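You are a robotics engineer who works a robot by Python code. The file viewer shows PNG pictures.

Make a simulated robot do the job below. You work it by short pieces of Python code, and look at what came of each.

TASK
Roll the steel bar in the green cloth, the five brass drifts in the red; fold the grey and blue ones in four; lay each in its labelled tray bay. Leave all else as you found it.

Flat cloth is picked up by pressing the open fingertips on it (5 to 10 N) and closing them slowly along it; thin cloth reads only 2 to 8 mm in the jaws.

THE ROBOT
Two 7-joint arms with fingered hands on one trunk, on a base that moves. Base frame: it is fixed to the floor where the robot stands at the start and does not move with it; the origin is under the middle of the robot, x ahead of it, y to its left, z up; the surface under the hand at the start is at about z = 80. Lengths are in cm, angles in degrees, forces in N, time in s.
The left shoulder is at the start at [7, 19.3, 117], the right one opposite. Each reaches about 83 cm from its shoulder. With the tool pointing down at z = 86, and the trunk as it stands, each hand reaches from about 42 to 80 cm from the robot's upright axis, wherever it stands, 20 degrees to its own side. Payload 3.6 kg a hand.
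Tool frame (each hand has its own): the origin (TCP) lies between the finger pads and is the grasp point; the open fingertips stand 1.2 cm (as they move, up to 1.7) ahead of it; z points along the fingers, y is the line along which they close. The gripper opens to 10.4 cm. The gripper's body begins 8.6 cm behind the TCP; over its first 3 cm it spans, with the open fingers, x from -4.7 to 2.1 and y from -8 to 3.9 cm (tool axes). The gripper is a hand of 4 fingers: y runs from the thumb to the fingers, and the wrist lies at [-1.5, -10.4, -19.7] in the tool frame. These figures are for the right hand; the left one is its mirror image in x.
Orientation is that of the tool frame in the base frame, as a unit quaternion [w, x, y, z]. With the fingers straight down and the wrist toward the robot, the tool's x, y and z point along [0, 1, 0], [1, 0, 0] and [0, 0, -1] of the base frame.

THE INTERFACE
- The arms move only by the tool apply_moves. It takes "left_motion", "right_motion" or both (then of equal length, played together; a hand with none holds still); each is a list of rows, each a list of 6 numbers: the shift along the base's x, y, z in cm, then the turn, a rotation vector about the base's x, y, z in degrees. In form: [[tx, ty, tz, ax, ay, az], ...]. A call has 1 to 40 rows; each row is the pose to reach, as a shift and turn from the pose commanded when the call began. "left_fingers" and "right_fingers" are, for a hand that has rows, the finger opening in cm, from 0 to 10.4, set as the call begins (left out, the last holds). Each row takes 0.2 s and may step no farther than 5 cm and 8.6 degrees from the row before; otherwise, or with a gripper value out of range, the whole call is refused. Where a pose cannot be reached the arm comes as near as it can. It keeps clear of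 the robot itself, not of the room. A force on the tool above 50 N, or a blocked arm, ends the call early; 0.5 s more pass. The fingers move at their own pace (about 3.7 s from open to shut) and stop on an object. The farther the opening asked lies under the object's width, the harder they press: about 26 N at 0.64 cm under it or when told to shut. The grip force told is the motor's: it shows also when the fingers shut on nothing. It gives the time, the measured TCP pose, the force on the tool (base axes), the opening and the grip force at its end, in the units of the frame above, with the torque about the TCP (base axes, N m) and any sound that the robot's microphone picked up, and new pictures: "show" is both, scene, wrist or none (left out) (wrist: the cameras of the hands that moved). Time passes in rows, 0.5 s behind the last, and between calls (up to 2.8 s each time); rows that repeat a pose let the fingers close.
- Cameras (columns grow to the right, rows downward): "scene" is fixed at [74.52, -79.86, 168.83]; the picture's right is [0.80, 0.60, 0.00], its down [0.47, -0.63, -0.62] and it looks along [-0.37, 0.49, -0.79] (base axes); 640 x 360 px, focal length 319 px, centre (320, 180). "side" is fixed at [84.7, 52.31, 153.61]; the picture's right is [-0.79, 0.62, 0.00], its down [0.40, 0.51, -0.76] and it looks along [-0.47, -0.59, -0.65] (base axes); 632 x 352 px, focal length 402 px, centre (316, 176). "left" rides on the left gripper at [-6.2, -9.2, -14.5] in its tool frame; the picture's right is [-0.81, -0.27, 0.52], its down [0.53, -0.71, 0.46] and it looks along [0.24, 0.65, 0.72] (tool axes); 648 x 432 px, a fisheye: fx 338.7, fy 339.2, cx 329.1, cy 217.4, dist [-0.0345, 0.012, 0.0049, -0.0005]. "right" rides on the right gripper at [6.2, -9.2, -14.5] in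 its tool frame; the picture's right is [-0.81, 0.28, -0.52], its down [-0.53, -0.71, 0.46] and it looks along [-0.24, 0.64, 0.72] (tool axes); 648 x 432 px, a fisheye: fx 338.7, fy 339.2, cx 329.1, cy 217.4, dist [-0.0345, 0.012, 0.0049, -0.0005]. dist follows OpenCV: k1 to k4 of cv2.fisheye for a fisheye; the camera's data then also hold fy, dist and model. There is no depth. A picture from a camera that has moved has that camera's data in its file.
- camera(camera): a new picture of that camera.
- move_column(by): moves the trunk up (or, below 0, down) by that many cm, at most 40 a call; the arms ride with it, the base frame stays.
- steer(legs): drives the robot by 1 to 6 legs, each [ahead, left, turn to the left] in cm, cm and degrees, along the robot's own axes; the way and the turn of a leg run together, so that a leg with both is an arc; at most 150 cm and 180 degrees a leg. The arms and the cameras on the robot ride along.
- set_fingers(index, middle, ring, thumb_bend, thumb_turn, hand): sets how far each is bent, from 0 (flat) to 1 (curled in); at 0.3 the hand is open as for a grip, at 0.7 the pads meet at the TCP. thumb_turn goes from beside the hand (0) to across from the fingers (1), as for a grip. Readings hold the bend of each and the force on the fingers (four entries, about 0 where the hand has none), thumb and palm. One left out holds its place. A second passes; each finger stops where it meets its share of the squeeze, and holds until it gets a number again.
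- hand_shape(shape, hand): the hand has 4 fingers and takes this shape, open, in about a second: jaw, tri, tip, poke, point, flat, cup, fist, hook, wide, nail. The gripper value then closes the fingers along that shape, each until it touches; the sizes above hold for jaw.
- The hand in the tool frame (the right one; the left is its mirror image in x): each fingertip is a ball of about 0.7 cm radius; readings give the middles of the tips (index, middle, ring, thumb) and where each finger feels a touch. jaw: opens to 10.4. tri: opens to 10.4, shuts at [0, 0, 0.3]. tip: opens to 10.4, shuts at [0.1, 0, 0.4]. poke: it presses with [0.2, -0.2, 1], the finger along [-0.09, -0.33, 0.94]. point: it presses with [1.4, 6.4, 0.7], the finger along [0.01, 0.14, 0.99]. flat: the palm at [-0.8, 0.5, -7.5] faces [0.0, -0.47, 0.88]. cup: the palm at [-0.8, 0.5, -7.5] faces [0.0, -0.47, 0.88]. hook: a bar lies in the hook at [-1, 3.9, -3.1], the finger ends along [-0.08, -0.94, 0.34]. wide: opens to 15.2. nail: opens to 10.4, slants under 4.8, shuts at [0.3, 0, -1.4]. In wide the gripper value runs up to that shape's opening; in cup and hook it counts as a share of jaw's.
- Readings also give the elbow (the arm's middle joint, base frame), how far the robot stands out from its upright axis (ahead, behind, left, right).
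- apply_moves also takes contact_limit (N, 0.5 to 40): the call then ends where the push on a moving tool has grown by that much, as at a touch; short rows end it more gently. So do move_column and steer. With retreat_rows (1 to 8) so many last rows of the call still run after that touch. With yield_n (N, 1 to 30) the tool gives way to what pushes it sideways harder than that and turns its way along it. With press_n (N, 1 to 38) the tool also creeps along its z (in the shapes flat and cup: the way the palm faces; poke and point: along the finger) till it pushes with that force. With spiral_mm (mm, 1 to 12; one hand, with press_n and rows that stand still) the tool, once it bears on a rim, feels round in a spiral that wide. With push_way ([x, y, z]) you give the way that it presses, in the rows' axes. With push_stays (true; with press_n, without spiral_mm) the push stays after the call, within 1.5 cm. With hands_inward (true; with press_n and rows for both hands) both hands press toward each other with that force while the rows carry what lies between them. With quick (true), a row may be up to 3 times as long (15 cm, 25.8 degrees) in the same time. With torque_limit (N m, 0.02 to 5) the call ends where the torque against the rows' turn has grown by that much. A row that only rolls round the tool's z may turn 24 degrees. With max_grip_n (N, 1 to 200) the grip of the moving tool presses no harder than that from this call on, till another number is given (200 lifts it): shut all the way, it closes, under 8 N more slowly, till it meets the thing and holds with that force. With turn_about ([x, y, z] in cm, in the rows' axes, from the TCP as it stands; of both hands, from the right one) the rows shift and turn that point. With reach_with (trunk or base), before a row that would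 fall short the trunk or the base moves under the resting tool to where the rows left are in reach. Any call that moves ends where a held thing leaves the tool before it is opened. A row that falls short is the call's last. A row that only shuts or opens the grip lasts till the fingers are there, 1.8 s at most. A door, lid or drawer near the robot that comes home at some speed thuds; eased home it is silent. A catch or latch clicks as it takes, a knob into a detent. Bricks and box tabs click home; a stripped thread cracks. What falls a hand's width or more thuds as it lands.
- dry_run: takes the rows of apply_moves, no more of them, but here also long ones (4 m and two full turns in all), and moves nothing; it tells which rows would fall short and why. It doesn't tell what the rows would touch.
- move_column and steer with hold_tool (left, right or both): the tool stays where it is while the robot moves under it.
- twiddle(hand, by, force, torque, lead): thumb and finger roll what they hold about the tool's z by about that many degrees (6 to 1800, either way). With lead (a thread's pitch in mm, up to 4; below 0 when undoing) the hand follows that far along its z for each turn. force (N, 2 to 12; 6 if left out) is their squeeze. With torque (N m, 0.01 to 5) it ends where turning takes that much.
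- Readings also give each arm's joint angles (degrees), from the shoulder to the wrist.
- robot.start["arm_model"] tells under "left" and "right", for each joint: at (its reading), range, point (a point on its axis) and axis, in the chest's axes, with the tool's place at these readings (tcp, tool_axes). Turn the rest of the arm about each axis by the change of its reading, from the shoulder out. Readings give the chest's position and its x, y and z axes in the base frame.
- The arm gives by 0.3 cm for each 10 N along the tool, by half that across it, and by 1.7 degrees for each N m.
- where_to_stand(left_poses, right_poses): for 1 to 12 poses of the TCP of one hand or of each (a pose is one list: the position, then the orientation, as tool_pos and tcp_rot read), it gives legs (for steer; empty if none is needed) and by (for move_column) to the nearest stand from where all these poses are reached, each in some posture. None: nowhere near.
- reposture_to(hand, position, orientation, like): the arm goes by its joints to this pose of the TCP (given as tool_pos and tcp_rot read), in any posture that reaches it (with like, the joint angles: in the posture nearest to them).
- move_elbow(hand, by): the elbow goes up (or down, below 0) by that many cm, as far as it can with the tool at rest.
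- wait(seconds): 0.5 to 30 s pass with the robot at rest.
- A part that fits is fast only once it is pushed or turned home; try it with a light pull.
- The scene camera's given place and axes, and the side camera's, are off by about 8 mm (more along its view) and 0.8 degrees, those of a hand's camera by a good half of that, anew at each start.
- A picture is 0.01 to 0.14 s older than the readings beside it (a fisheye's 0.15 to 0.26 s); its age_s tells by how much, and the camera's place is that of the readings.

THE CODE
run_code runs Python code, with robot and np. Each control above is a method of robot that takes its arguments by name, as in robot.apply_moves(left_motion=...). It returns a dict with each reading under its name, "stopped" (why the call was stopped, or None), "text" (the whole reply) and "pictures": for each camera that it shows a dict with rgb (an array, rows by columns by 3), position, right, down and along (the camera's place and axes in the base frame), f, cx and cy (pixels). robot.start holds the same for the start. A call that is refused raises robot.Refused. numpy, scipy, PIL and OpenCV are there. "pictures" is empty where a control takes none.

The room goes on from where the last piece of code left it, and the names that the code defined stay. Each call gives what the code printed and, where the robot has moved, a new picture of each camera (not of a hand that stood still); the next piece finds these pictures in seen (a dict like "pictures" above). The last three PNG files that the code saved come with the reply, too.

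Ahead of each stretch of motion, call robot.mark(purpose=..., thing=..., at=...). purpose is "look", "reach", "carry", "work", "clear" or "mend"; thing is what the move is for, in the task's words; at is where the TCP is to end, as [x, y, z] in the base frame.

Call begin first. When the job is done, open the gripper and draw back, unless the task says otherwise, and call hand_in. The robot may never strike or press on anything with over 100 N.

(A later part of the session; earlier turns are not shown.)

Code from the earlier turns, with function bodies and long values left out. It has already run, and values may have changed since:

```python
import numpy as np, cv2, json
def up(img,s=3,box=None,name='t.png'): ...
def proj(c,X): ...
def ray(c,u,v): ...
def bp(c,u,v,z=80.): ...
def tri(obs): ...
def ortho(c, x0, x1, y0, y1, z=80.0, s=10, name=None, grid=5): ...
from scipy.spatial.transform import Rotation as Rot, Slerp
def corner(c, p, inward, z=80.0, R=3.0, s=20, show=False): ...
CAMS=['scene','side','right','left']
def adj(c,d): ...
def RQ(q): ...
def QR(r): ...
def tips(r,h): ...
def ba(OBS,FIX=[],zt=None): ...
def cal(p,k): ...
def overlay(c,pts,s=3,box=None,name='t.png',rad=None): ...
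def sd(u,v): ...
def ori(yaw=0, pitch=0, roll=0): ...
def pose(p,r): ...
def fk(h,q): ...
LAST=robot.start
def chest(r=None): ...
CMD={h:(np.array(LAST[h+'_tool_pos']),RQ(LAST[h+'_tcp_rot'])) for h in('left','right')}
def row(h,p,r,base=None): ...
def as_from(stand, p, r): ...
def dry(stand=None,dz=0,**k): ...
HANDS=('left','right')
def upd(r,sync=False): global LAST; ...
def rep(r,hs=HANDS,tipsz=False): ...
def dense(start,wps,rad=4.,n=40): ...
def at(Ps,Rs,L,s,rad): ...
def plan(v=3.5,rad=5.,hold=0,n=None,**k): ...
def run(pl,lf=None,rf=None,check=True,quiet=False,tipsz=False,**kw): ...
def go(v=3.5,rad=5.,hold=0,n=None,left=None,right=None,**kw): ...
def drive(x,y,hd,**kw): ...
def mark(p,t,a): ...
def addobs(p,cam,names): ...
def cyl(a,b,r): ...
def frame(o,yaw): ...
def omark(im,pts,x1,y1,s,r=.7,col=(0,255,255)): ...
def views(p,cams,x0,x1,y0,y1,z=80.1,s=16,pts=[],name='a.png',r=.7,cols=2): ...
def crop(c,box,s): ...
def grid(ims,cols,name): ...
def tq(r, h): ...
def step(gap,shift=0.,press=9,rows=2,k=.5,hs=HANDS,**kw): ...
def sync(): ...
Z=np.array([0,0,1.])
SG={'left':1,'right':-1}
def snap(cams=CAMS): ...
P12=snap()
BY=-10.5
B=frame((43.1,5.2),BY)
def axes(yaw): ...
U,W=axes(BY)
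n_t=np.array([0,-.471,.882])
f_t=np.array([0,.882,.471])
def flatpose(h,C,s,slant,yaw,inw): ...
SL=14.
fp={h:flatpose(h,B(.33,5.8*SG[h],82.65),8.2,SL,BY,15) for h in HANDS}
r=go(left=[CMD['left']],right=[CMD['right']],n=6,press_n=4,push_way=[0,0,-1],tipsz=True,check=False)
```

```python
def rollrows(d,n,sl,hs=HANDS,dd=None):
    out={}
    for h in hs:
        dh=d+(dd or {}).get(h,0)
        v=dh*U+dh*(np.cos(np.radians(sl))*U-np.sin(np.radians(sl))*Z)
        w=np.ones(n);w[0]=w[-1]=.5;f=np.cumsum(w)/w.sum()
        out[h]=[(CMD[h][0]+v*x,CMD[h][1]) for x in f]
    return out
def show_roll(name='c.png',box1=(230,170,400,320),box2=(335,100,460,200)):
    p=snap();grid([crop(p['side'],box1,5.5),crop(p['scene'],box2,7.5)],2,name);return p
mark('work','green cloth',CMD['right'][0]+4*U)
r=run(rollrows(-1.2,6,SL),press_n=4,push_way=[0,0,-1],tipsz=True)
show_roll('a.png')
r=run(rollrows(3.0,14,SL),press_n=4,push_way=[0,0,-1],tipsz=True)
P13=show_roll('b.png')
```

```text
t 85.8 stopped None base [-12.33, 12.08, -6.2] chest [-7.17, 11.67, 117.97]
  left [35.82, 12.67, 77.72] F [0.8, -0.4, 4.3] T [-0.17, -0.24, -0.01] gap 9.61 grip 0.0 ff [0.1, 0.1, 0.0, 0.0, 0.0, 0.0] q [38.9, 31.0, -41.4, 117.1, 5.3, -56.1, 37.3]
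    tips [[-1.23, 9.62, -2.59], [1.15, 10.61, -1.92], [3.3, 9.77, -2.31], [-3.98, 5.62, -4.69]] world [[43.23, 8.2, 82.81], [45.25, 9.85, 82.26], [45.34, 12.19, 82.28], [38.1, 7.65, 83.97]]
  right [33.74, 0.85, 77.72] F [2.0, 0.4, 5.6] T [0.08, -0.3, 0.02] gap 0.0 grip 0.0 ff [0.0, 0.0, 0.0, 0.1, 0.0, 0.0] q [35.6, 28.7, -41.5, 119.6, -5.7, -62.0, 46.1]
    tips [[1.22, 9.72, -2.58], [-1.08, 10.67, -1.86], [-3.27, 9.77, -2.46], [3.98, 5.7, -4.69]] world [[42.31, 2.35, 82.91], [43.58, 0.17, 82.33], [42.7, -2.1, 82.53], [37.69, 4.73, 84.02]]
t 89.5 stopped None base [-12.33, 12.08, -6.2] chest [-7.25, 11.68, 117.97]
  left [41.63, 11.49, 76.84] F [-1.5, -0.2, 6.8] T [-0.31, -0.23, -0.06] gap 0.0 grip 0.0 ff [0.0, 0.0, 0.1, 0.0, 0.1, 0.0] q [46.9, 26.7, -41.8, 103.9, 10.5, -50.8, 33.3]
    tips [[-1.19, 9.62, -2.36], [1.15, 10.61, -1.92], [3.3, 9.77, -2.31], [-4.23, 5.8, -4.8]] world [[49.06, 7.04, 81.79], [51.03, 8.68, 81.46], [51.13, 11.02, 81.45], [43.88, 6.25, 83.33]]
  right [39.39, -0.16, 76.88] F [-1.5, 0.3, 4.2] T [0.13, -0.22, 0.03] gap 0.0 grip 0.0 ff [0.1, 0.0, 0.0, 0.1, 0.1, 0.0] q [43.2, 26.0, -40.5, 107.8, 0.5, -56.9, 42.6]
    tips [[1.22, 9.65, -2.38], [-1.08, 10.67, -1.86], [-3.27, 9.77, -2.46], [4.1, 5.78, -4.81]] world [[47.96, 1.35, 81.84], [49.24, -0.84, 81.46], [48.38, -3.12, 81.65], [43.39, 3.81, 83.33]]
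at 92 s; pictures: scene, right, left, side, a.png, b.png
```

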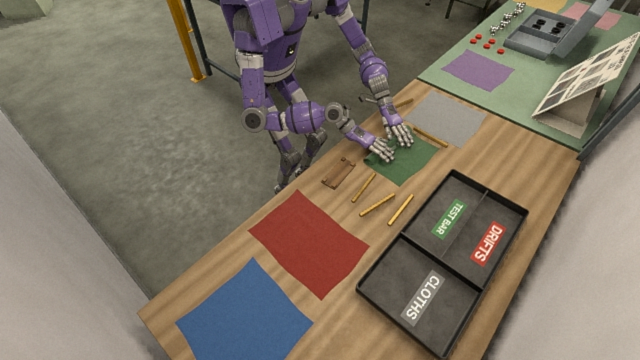

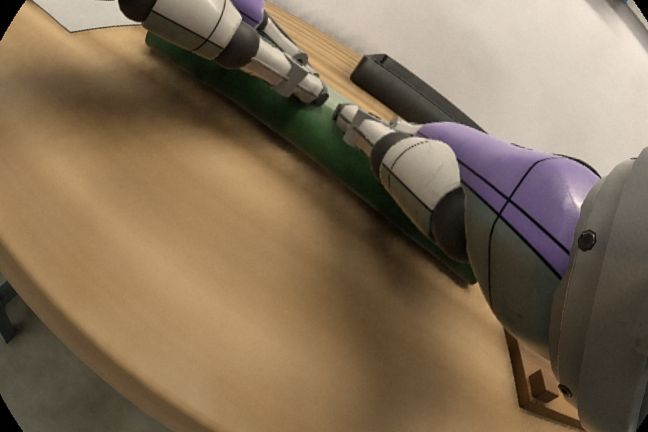

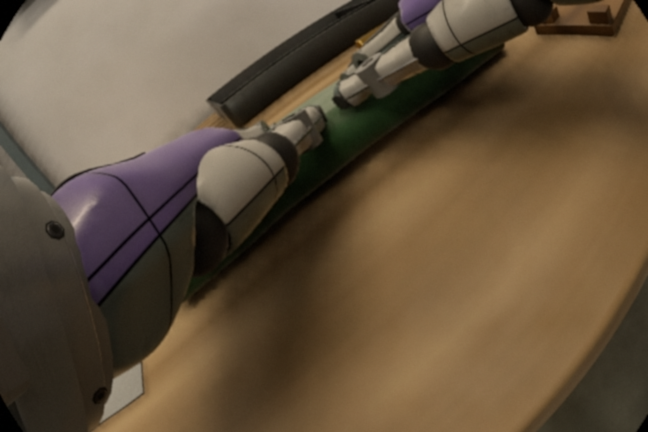

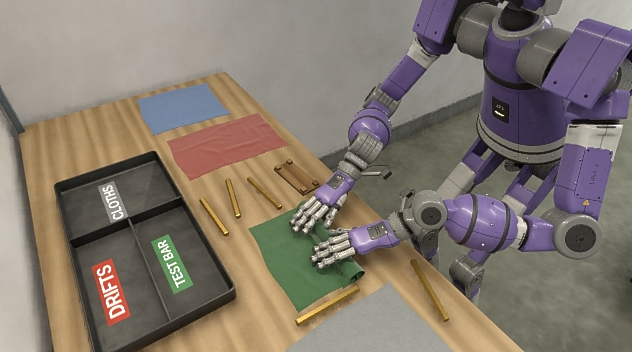

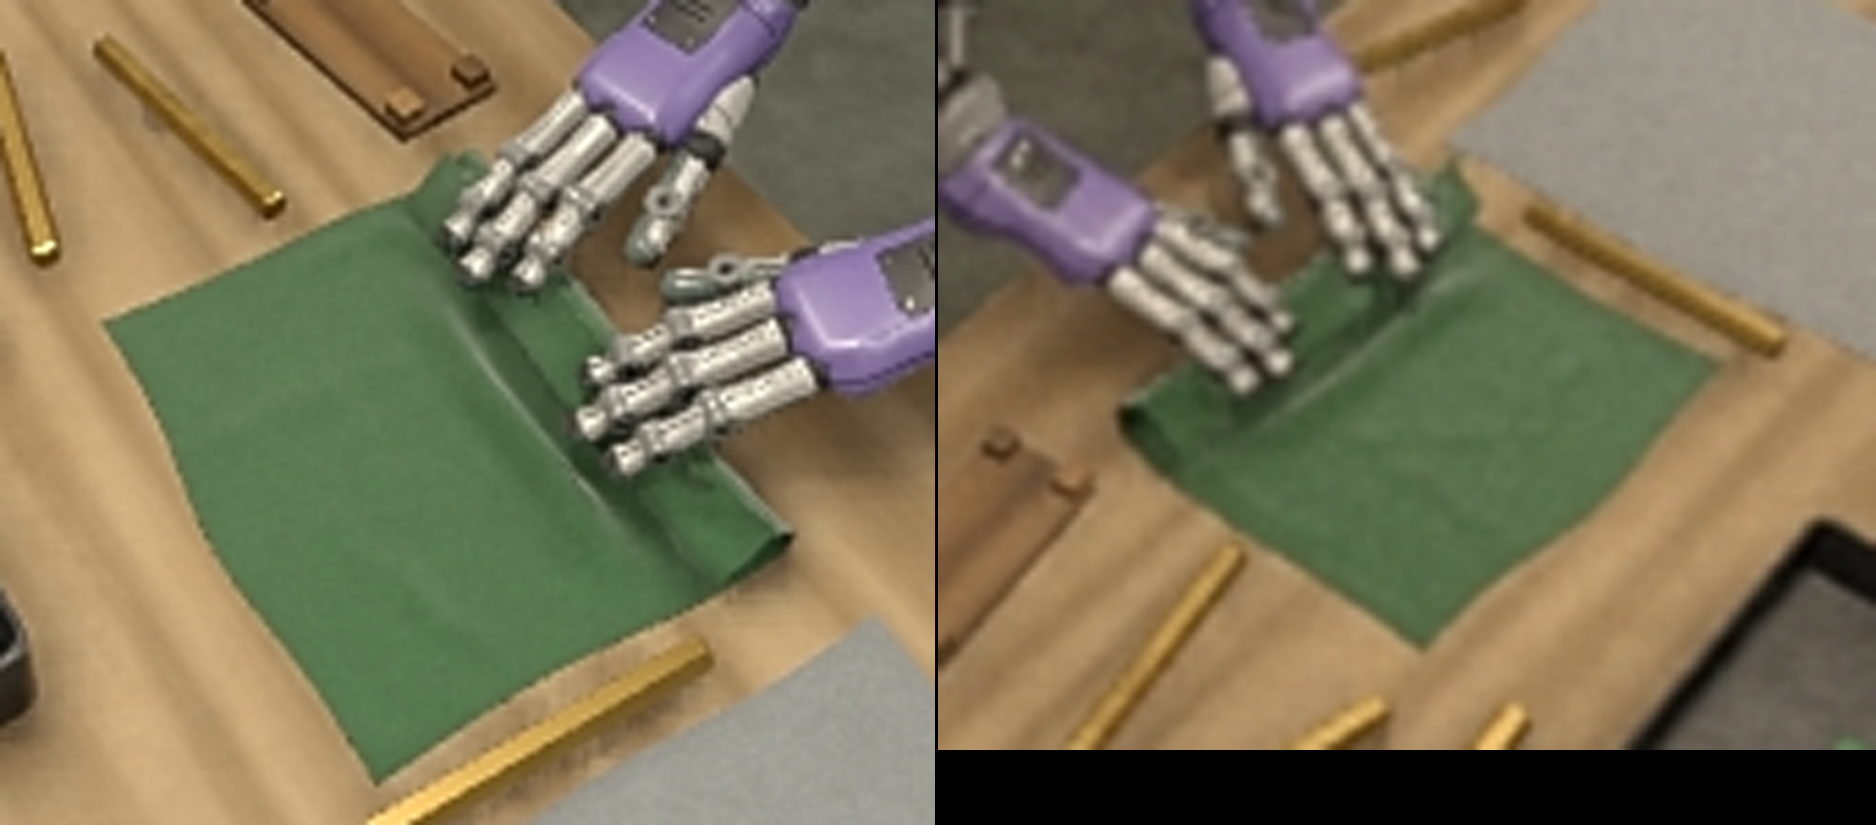

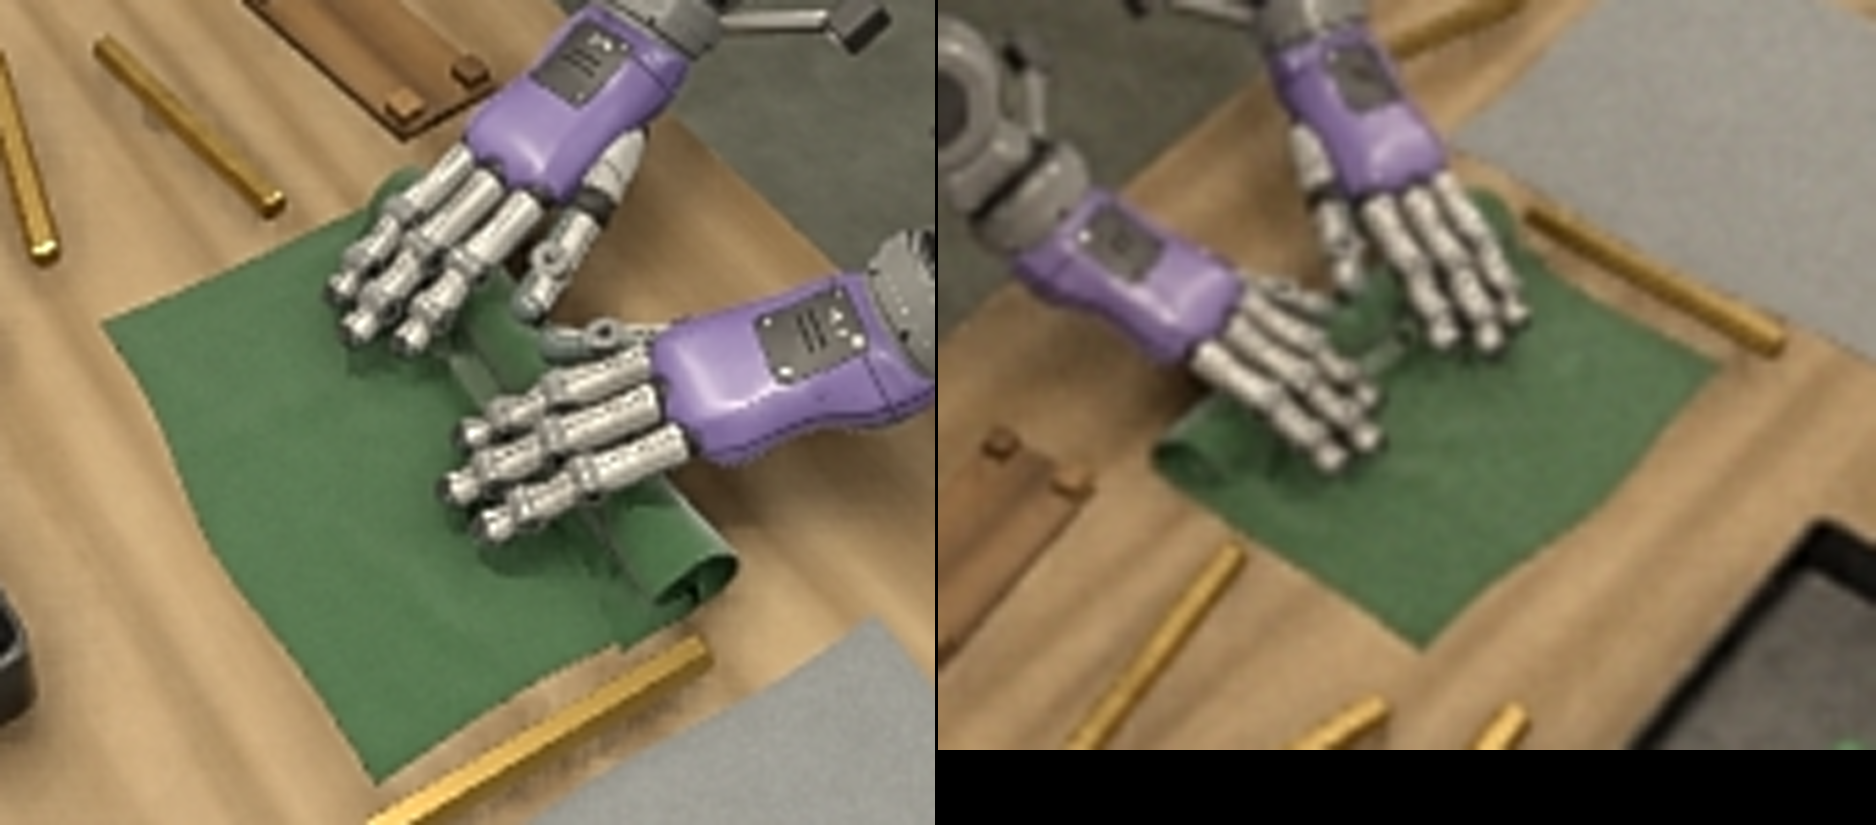

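```python
grid([crop(P13['side'],(325,245,375,295),18),crop(P13['scene'],(355,140,405,190),18)],2,'a.png')
views(P13,['side','scene'],36,64,-14,24,z=81.4,s=24,name='b.png',pts=np.concatenate([tips(LAST,h) for h in HANDS]))
```

```text
at 92 s; pictures: a.png, b.png
```

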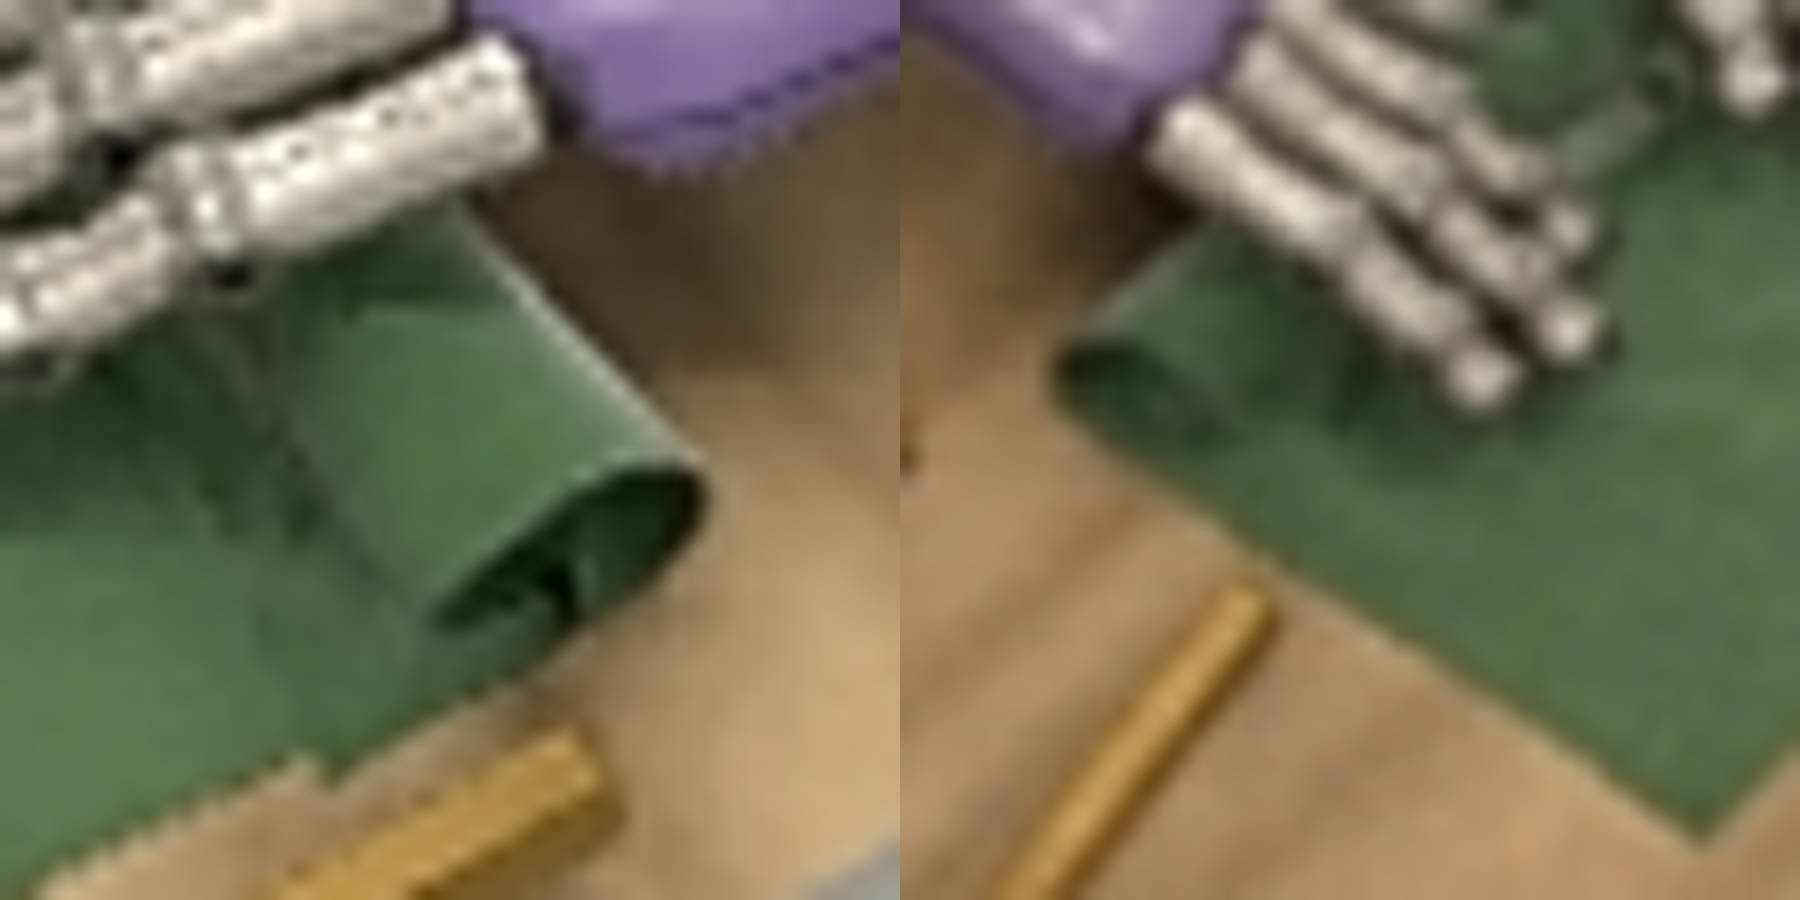

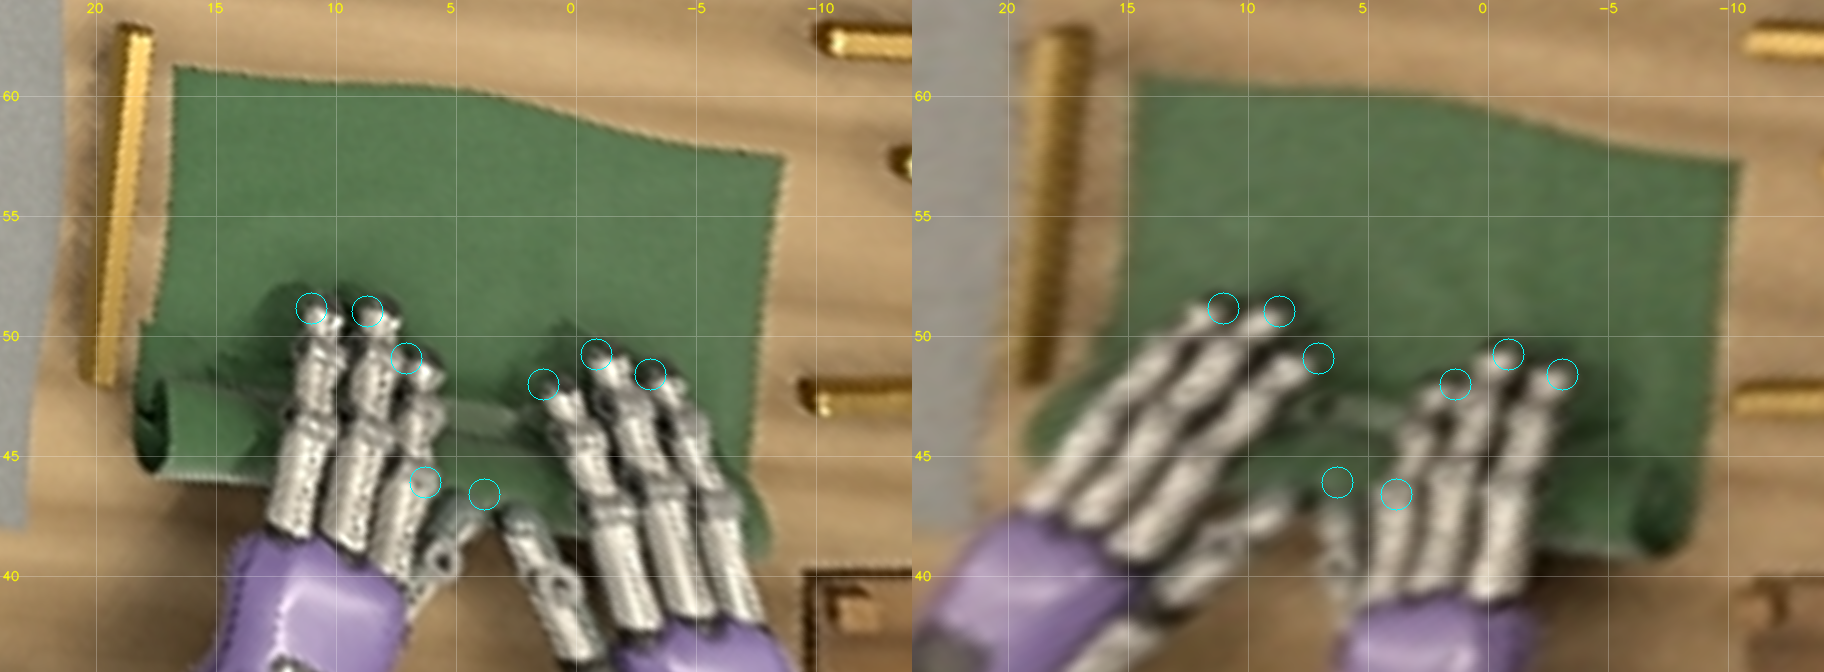

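```python
def rollrows2(cen,rr,d,n,sl0,sl1,hs=HANDS,dd=None):
    out={}
    for h in hs:
        dh=d+(dd or {}).get(h,0);p0,R0=CMD[h]
        C=lambda x,sl:np.array(cen)+x*U+rr*(np.sin(np.radians(sl))*U+np.cos(np.radians(sl))*Z)
        c0=R0.inv().apply(C(0,sl0)-p0);t=R0.inv().apply(np.cos(np.radians(sl0))*U-np.sin(np.radians(sl0))*Z)
        w=np.ones(n);w[0]=w[-1]=.5;f=np.cumsum(w)/w.sum();l=[]
        for x in f:
            sl=sl0+(sl1-sl0)*x;R_=Rot.from_rotvec(W*np.radians(sl-sl0))*R0
            l.append((C(x*dh,sl)-R_.apply(c0-(x*dh+rr*np.radians(sl0-sl))*t),R_))
        out[h]=l
    return out
r=run(rollrows2([44.3,5,81.35],1.35,2.8,14,14,7),press_n=4,push_way=[0,0,-1],tipsz=True)
P14=show_roll('b.png')
grid([crop(P14['side'],(315,245,365,295),18),crop(P14['scene'],(360,143,410,193),18)],2,'a.png')
```

```text
t 98.7 stopped None base [-12.33, 12.08, -6.2] chest [-7.19, 11.66, 117.97]
  left [47.86, 10.45, 76.63] F [0.1, 0.9, 4.1] T [-0.17, 0.05, -0.02] gap 0.0 grip 0.1 ff [0.0, 0.0, 0.1, 0.1, 0.2, 0.1] q [52.3, 21.8, -41.6, 90.6, 8.2, -40.6, 30.6]
    tips [[-1.19, 9.62, -2.36], [1.15, 10.61, -1.92], [3.3, 9.77, -2.31], [-3.97, 5.55, -4.71]] world [[54.73, 6.09, 82.4], [56.72, 7.73, 82.26], [56.81, 10.07, 82.24], [49.35, 5.61, 83.19]]
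  right [45.59, -1.37, 76.72] F [0.2, -0.5, 3.0] T [0.12, 0.03, -0.03] gap 0.0 grip 0.0 ff [0.0, 0.0, 0.1, 0.1, 0.2, 0.0] q [48.3, 22.3, -39.7, 95.5, -2.7, -46.6, 41.2]
    tips [[1.22, 9.65, -2.38], [-1.08, 10.67, -1.86], [-3.27, 9.77, -2.46], [3.91, 5.72, -4.72]] world [[53.58, 0.26, 82.53], [54.89, -1.94, 82.34], [54.01, -4.21, 82.49], [48.88, 2.57, 83.35]]
at 101 s; pictures: scene, right, left, side, b.png, a.png
```

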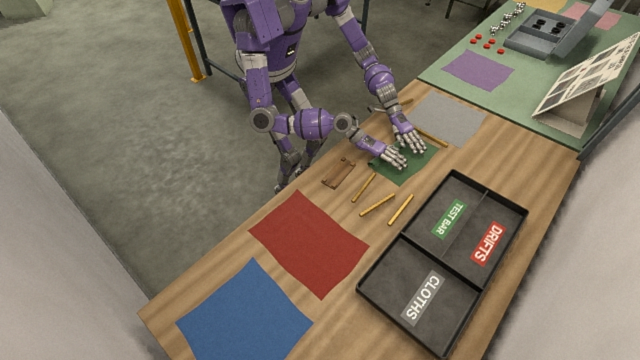

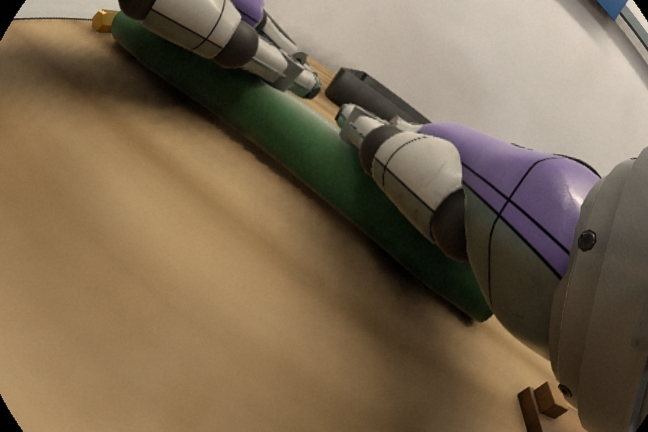

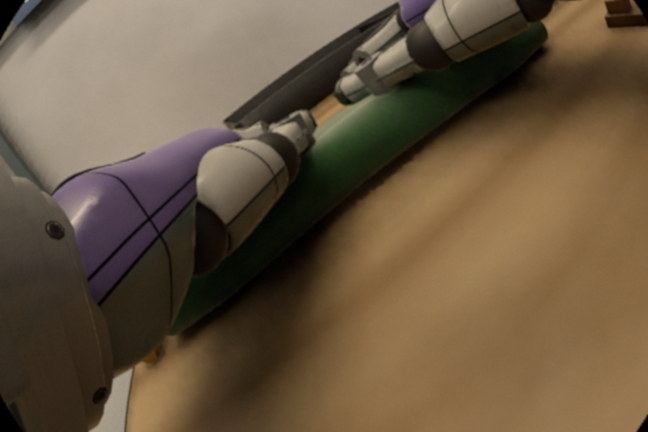

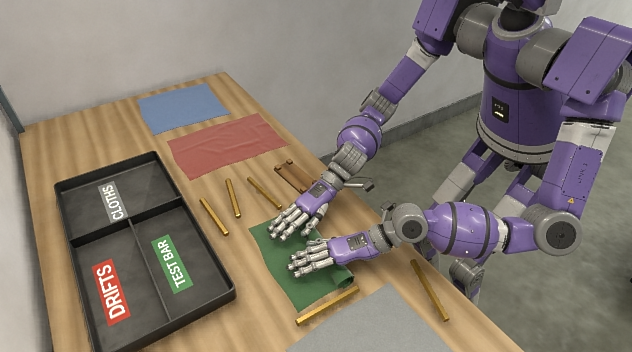

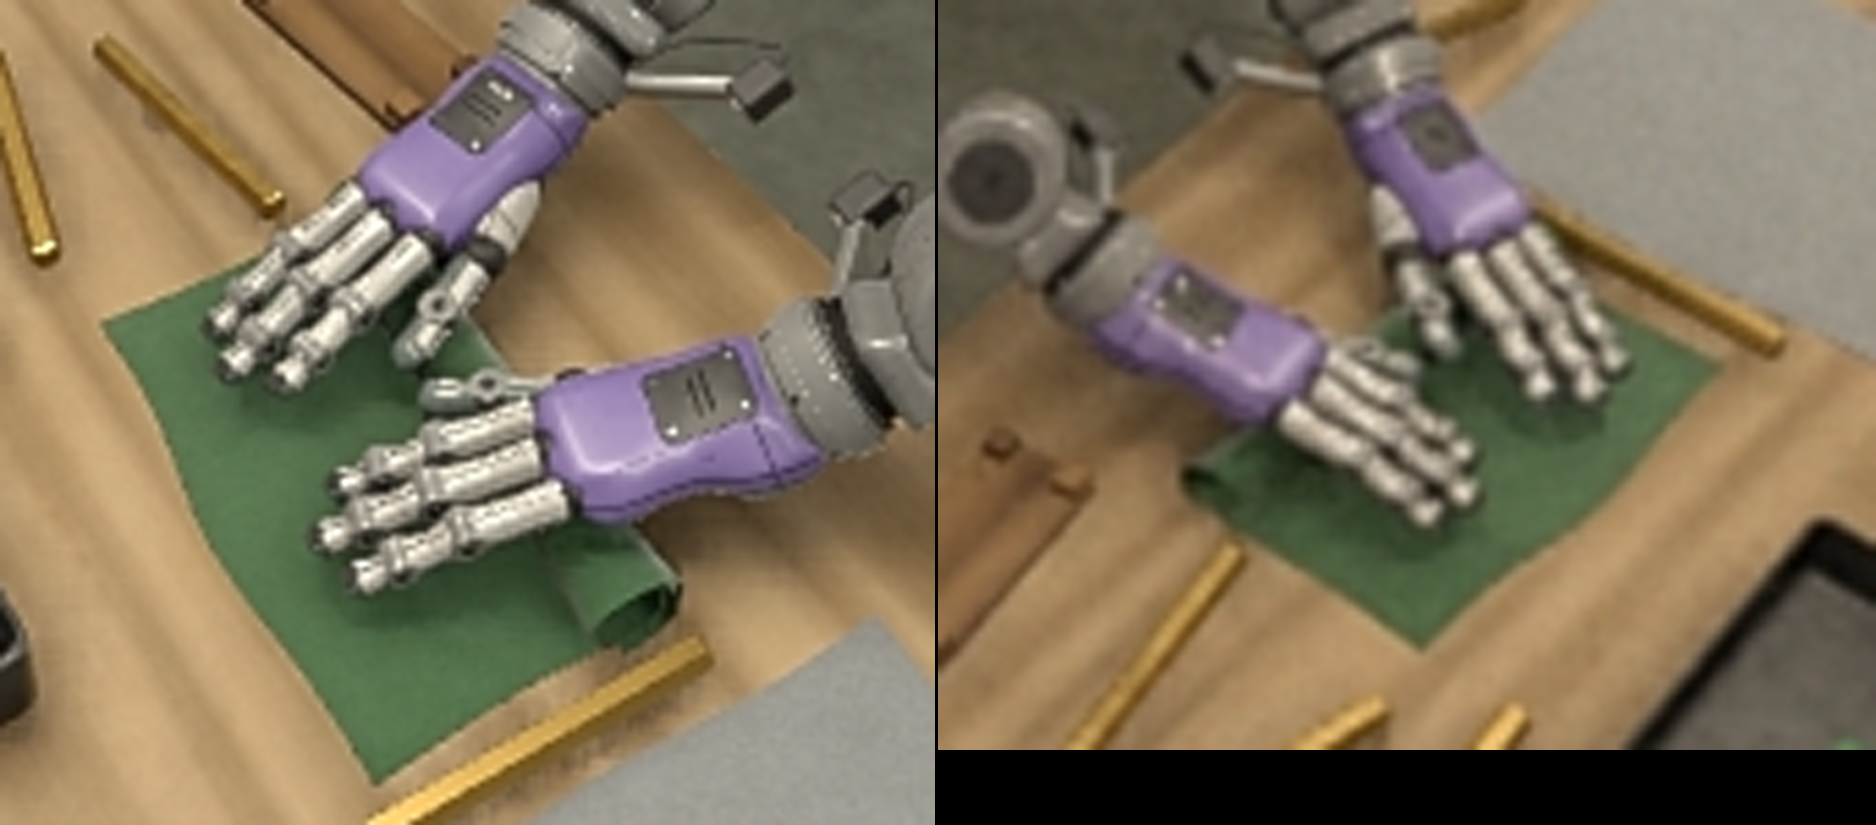

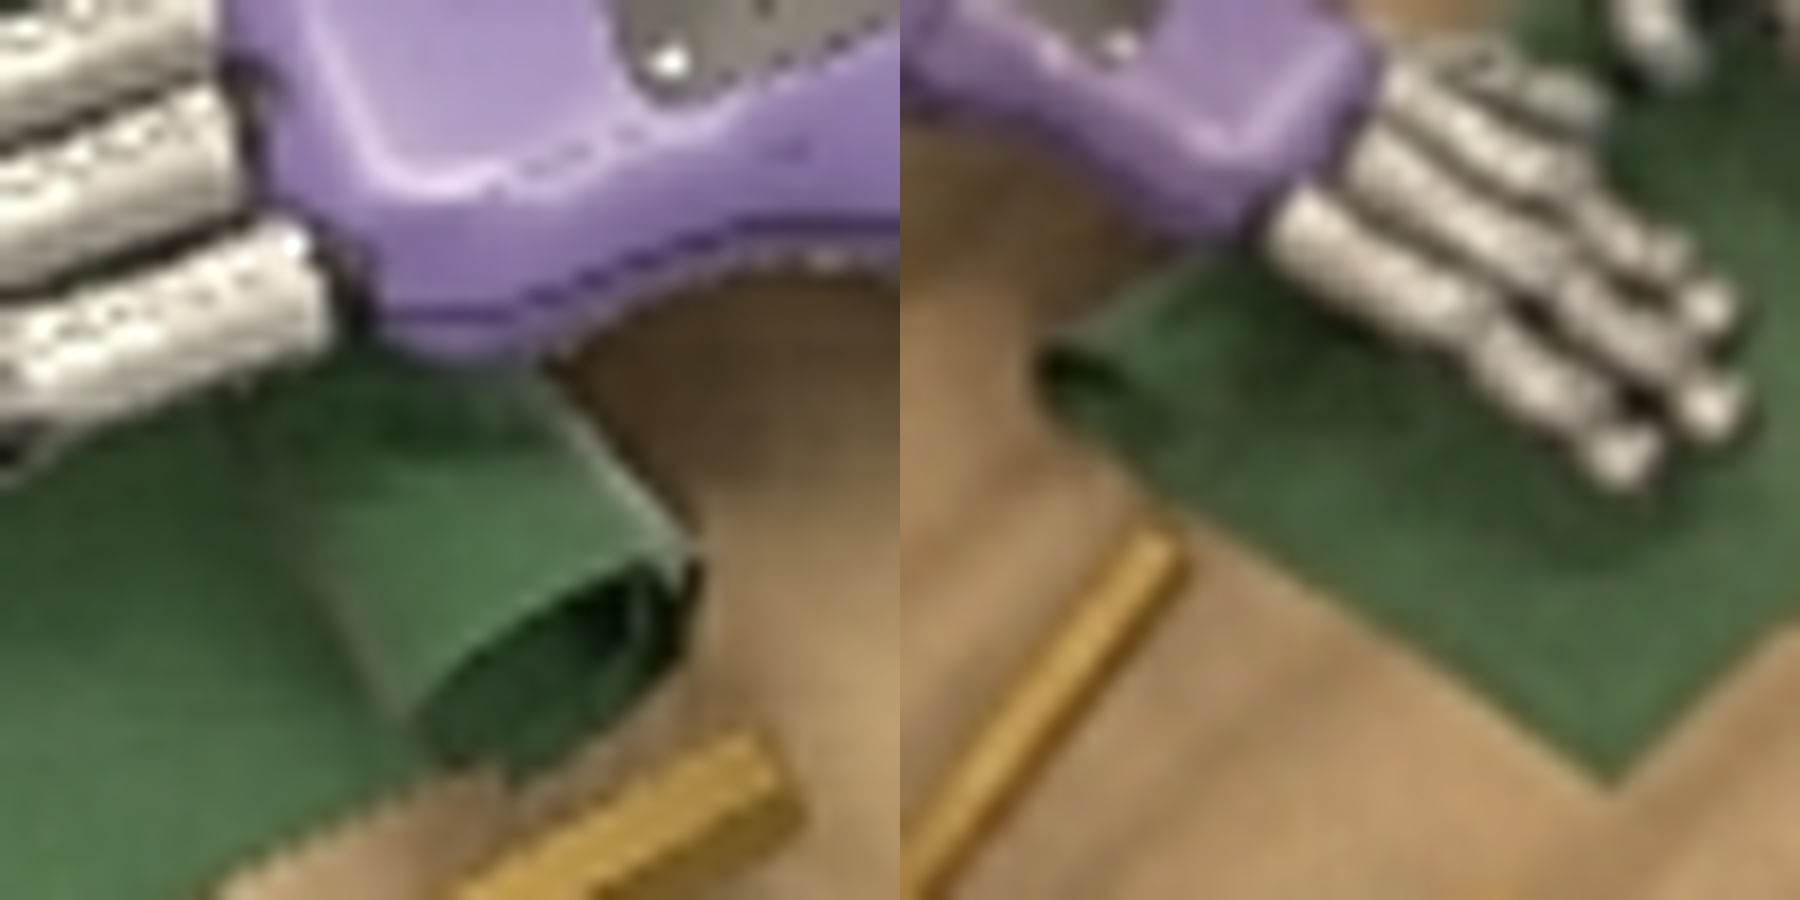

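```python
fp={h:flatpose(h,B(4.2,5.8*SG[h],82.5),9.2,8,BY,15) for h in HANDS}
mark('work','green cloth',fp['right'][0])
r=go(left=[(CMD['left'][0]+2*Z,CMD['left'][1]),(fp['left'][0]+2*Z,fp['left'][1])],right=[(CMD['right'][0]+2*Z,CMD['right'][1]),(fp['right'][0]+2*Z,fp['right'][1])],v=2,rad=1,tipsz=True)
sync()
P15=snap()
views(P15,['side','scene'],36,64,-14,24,z=81.4,s=24,name='b.png',pts=np.concatenate([tips(LAST,h) for h in HANDS]))
print([fp[h][0] for h in HANDS])
```

```text
t 103.5 stopped None base [-12.34, 12.08, -6.2] chest [-7.15, 11.66, 117.96]
  left [41.5, 11.96, 79.24] F [0.0, 0.3, 0.0] T [-0.03, 0.01, -0.04] gap 0.0 grip 0.0 ff [0.1, 0.0, 0.0, 0.0, 0.1, 0.0] q [44.0, 27.1, -39.4, 109.3, 5.5, -51.2, 33.0]
    tips [[-1.19, 9.62, -2.36], [1.15, 10.61, -1.92], [3.3, 9.77, -2.31], [-4.07, 5.7, -4.69]] world [[48.5, 7.52, 84.8], [50.47, 9.17, 84.65], [50.56, 11.51, 84.66], [43.22, 6.87, 85.73]]
  right [39.25, -0.45, 79.31] F [-0.3, 0.1, -0.1] T [0.01, -0.02, -0.01] gap 0.0 grip 0.1 ff [0.1, 0.0, 0.0, 0.0, 0.0, 0.0] q [40.5, 25.8, -38.7, 112.7, -5.1, -57.0, 41.8]
    tips [[1.22, 9.65, -2.38], [-1.08, 10.67, -1.86], [-3.27, 9.77, -2.46], [3.97, 5.71, -4.71]] world [[47.35, 1.23, 84.95], [48.66, -0.98, 84.76], [47.77, -3.24, 84.94], [42.65, 3.61, 85.83]]
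[array([41.5172344 , 11.87001021, 77.41973878]), array([39.23204314, -0.45977851, 77.41973878])]
at 104 s; pictures: scene, right, left, side, b.png
```

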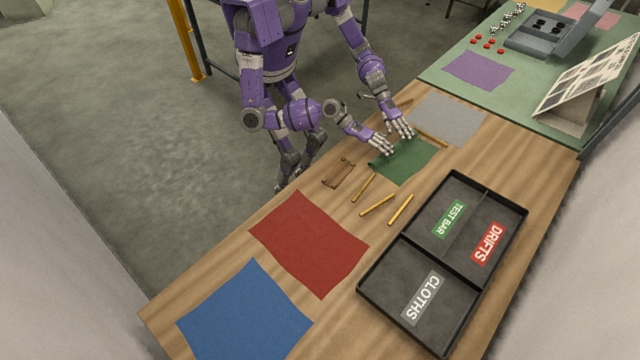

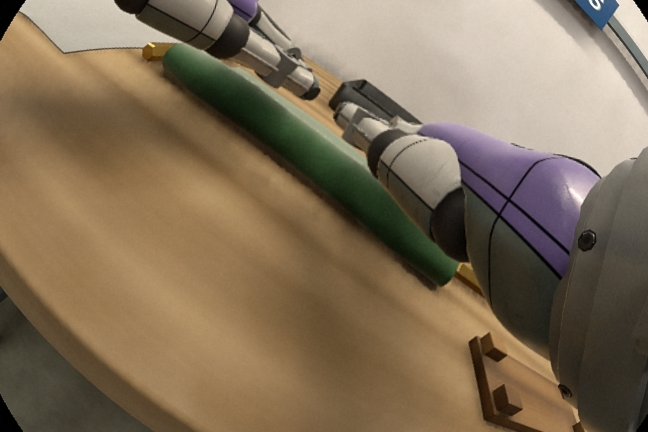

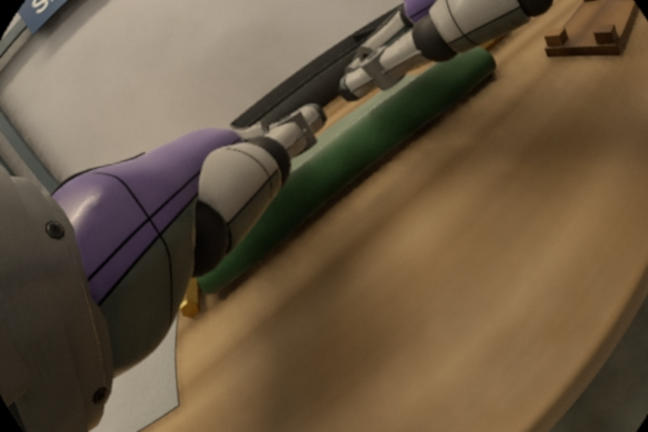

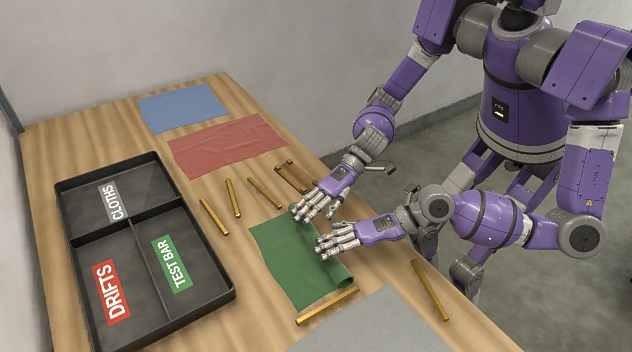

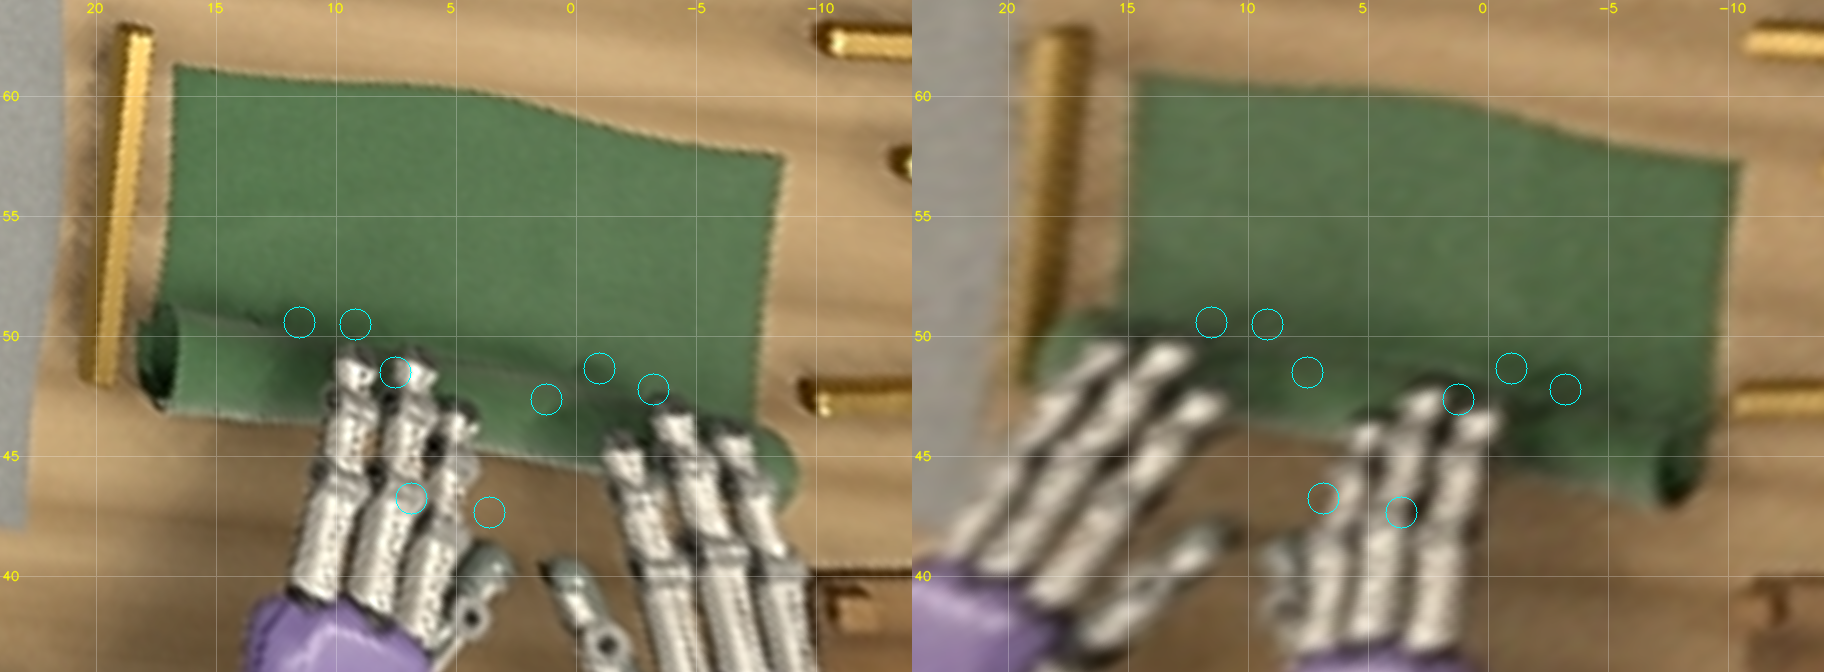

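```python
pl={h:[(CMD[h][0]-Z*d_,CMD[h][1]) for d_ in(.9,1.7,2.0,2.0,2.0)] for h in HANDS}
r=run(pl,press_n=4,push_way=[0,0,-1],tipsz=True)
r=run(rollrows2([47.0,4.5,81.4],1.45,6.5,24,8,4),press_n=4,push_way=[0,0,-1],tipsz=True)
P16=show_roll('b.png')
```

```text
t 105.0 stopped None base [-12.33, 12.08, -6.2] chest [-7.17, 11.66, 117.97]
  left [41.53, 11.85, 76.97] F [1.1, 0.1, 4.1] T [-0.17, -0.15, -0.02] gap 9.61 grip 0.1 ff [0.1, 0.0, 0.1, 0.1, 0.0, 0.1] q [42.3, 26.0, -39.5, 105.7, 3.3, -46.7, 33.2]
    tips [[-1.21, 9.66, -2.76], [1.15, 10.61, -1.92], [3.3, 9.77, -2.31], [-4.07, 5.7, -4.69]] world [[48.38, 7.47, 82.99], [50.46, 9.08, 82.46], [50.55, 11.42, 82.46], [43.2, 6.79, 83.5]]
  right [39.29, -0.5, 77.07] F [1.3, -0.1, 4.8] T [0.07, -0.2, -0.03] gap 0.0 grip 0.0 ff [0.0, 0.1, 0.0, 0.1, 0.0, 0.0] q [38.9, 25.0, -38.6, 109.1, -7.1, -52.7, 42.7]
    tips [[1.19, 9.86, -2.75], [-1.08, 10.67, -1.86], [-3.27, 9.77, -2.46], [3.97, 5.71, -4.71]] world [[47.46, 1.1, 83.15], [48.69, -1.07, 82.53], [47.8, -3.34, 82.7], [42.69, 3.52, 83.61]]
t 110.9 stopped None base [-12.34, 12.08, -6.2] chest [-7.2, 11.67, 117.97]
  left [54.65, 9.4, 76.63] F [-0.1, -0.5, 2.6] T [-0.04, 0.03, 0.01] gap 0.0 grip 0.1 ff [0.1, 0.1, 0.1, 0.0, 0.1, 0.0] q [61.6, 15.8, -42.4, 72.1, 11.7, -31.1, 25.3]
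    tips [[-1.06, 9.44, -2.1], [1.15, 10.61, -1.92], [3.3, 9.77, -2.31], [-4.19, 5.63, -4.72]] world [[61.21, 5.17, 82.44], [63.2, 6.67, 82.72], [63.3, 9.01, 82.69], [55.76, 4.34, 83.31]]
  right [52.42, -2.83, 76.76] F [-0.6, 0.5, 3.9] T [0.1, -0.02, 0.01] gap 0.0 grip 0.2 ff [0.0, 0.0, 0.1, 0.1, 0.0, 0.0] q [57.0, 17.5, -38.7, 78.5, -0.1, -37.1, 36.7]
    tips [[1.26, 9.63, -2.51], [-1.08, 10.67, -1.86], [-3.27, 9.77, -2.46], [4.02, 5.65, -4.63]] world [[60.06, -1.08, 83.02], [61.45, -3.32, 82.82], [60.56, -5.59, 82.95], [55.36, 1.31, 83.37]]
at 111 s; pictures: scene, right, left, side, b.png
```

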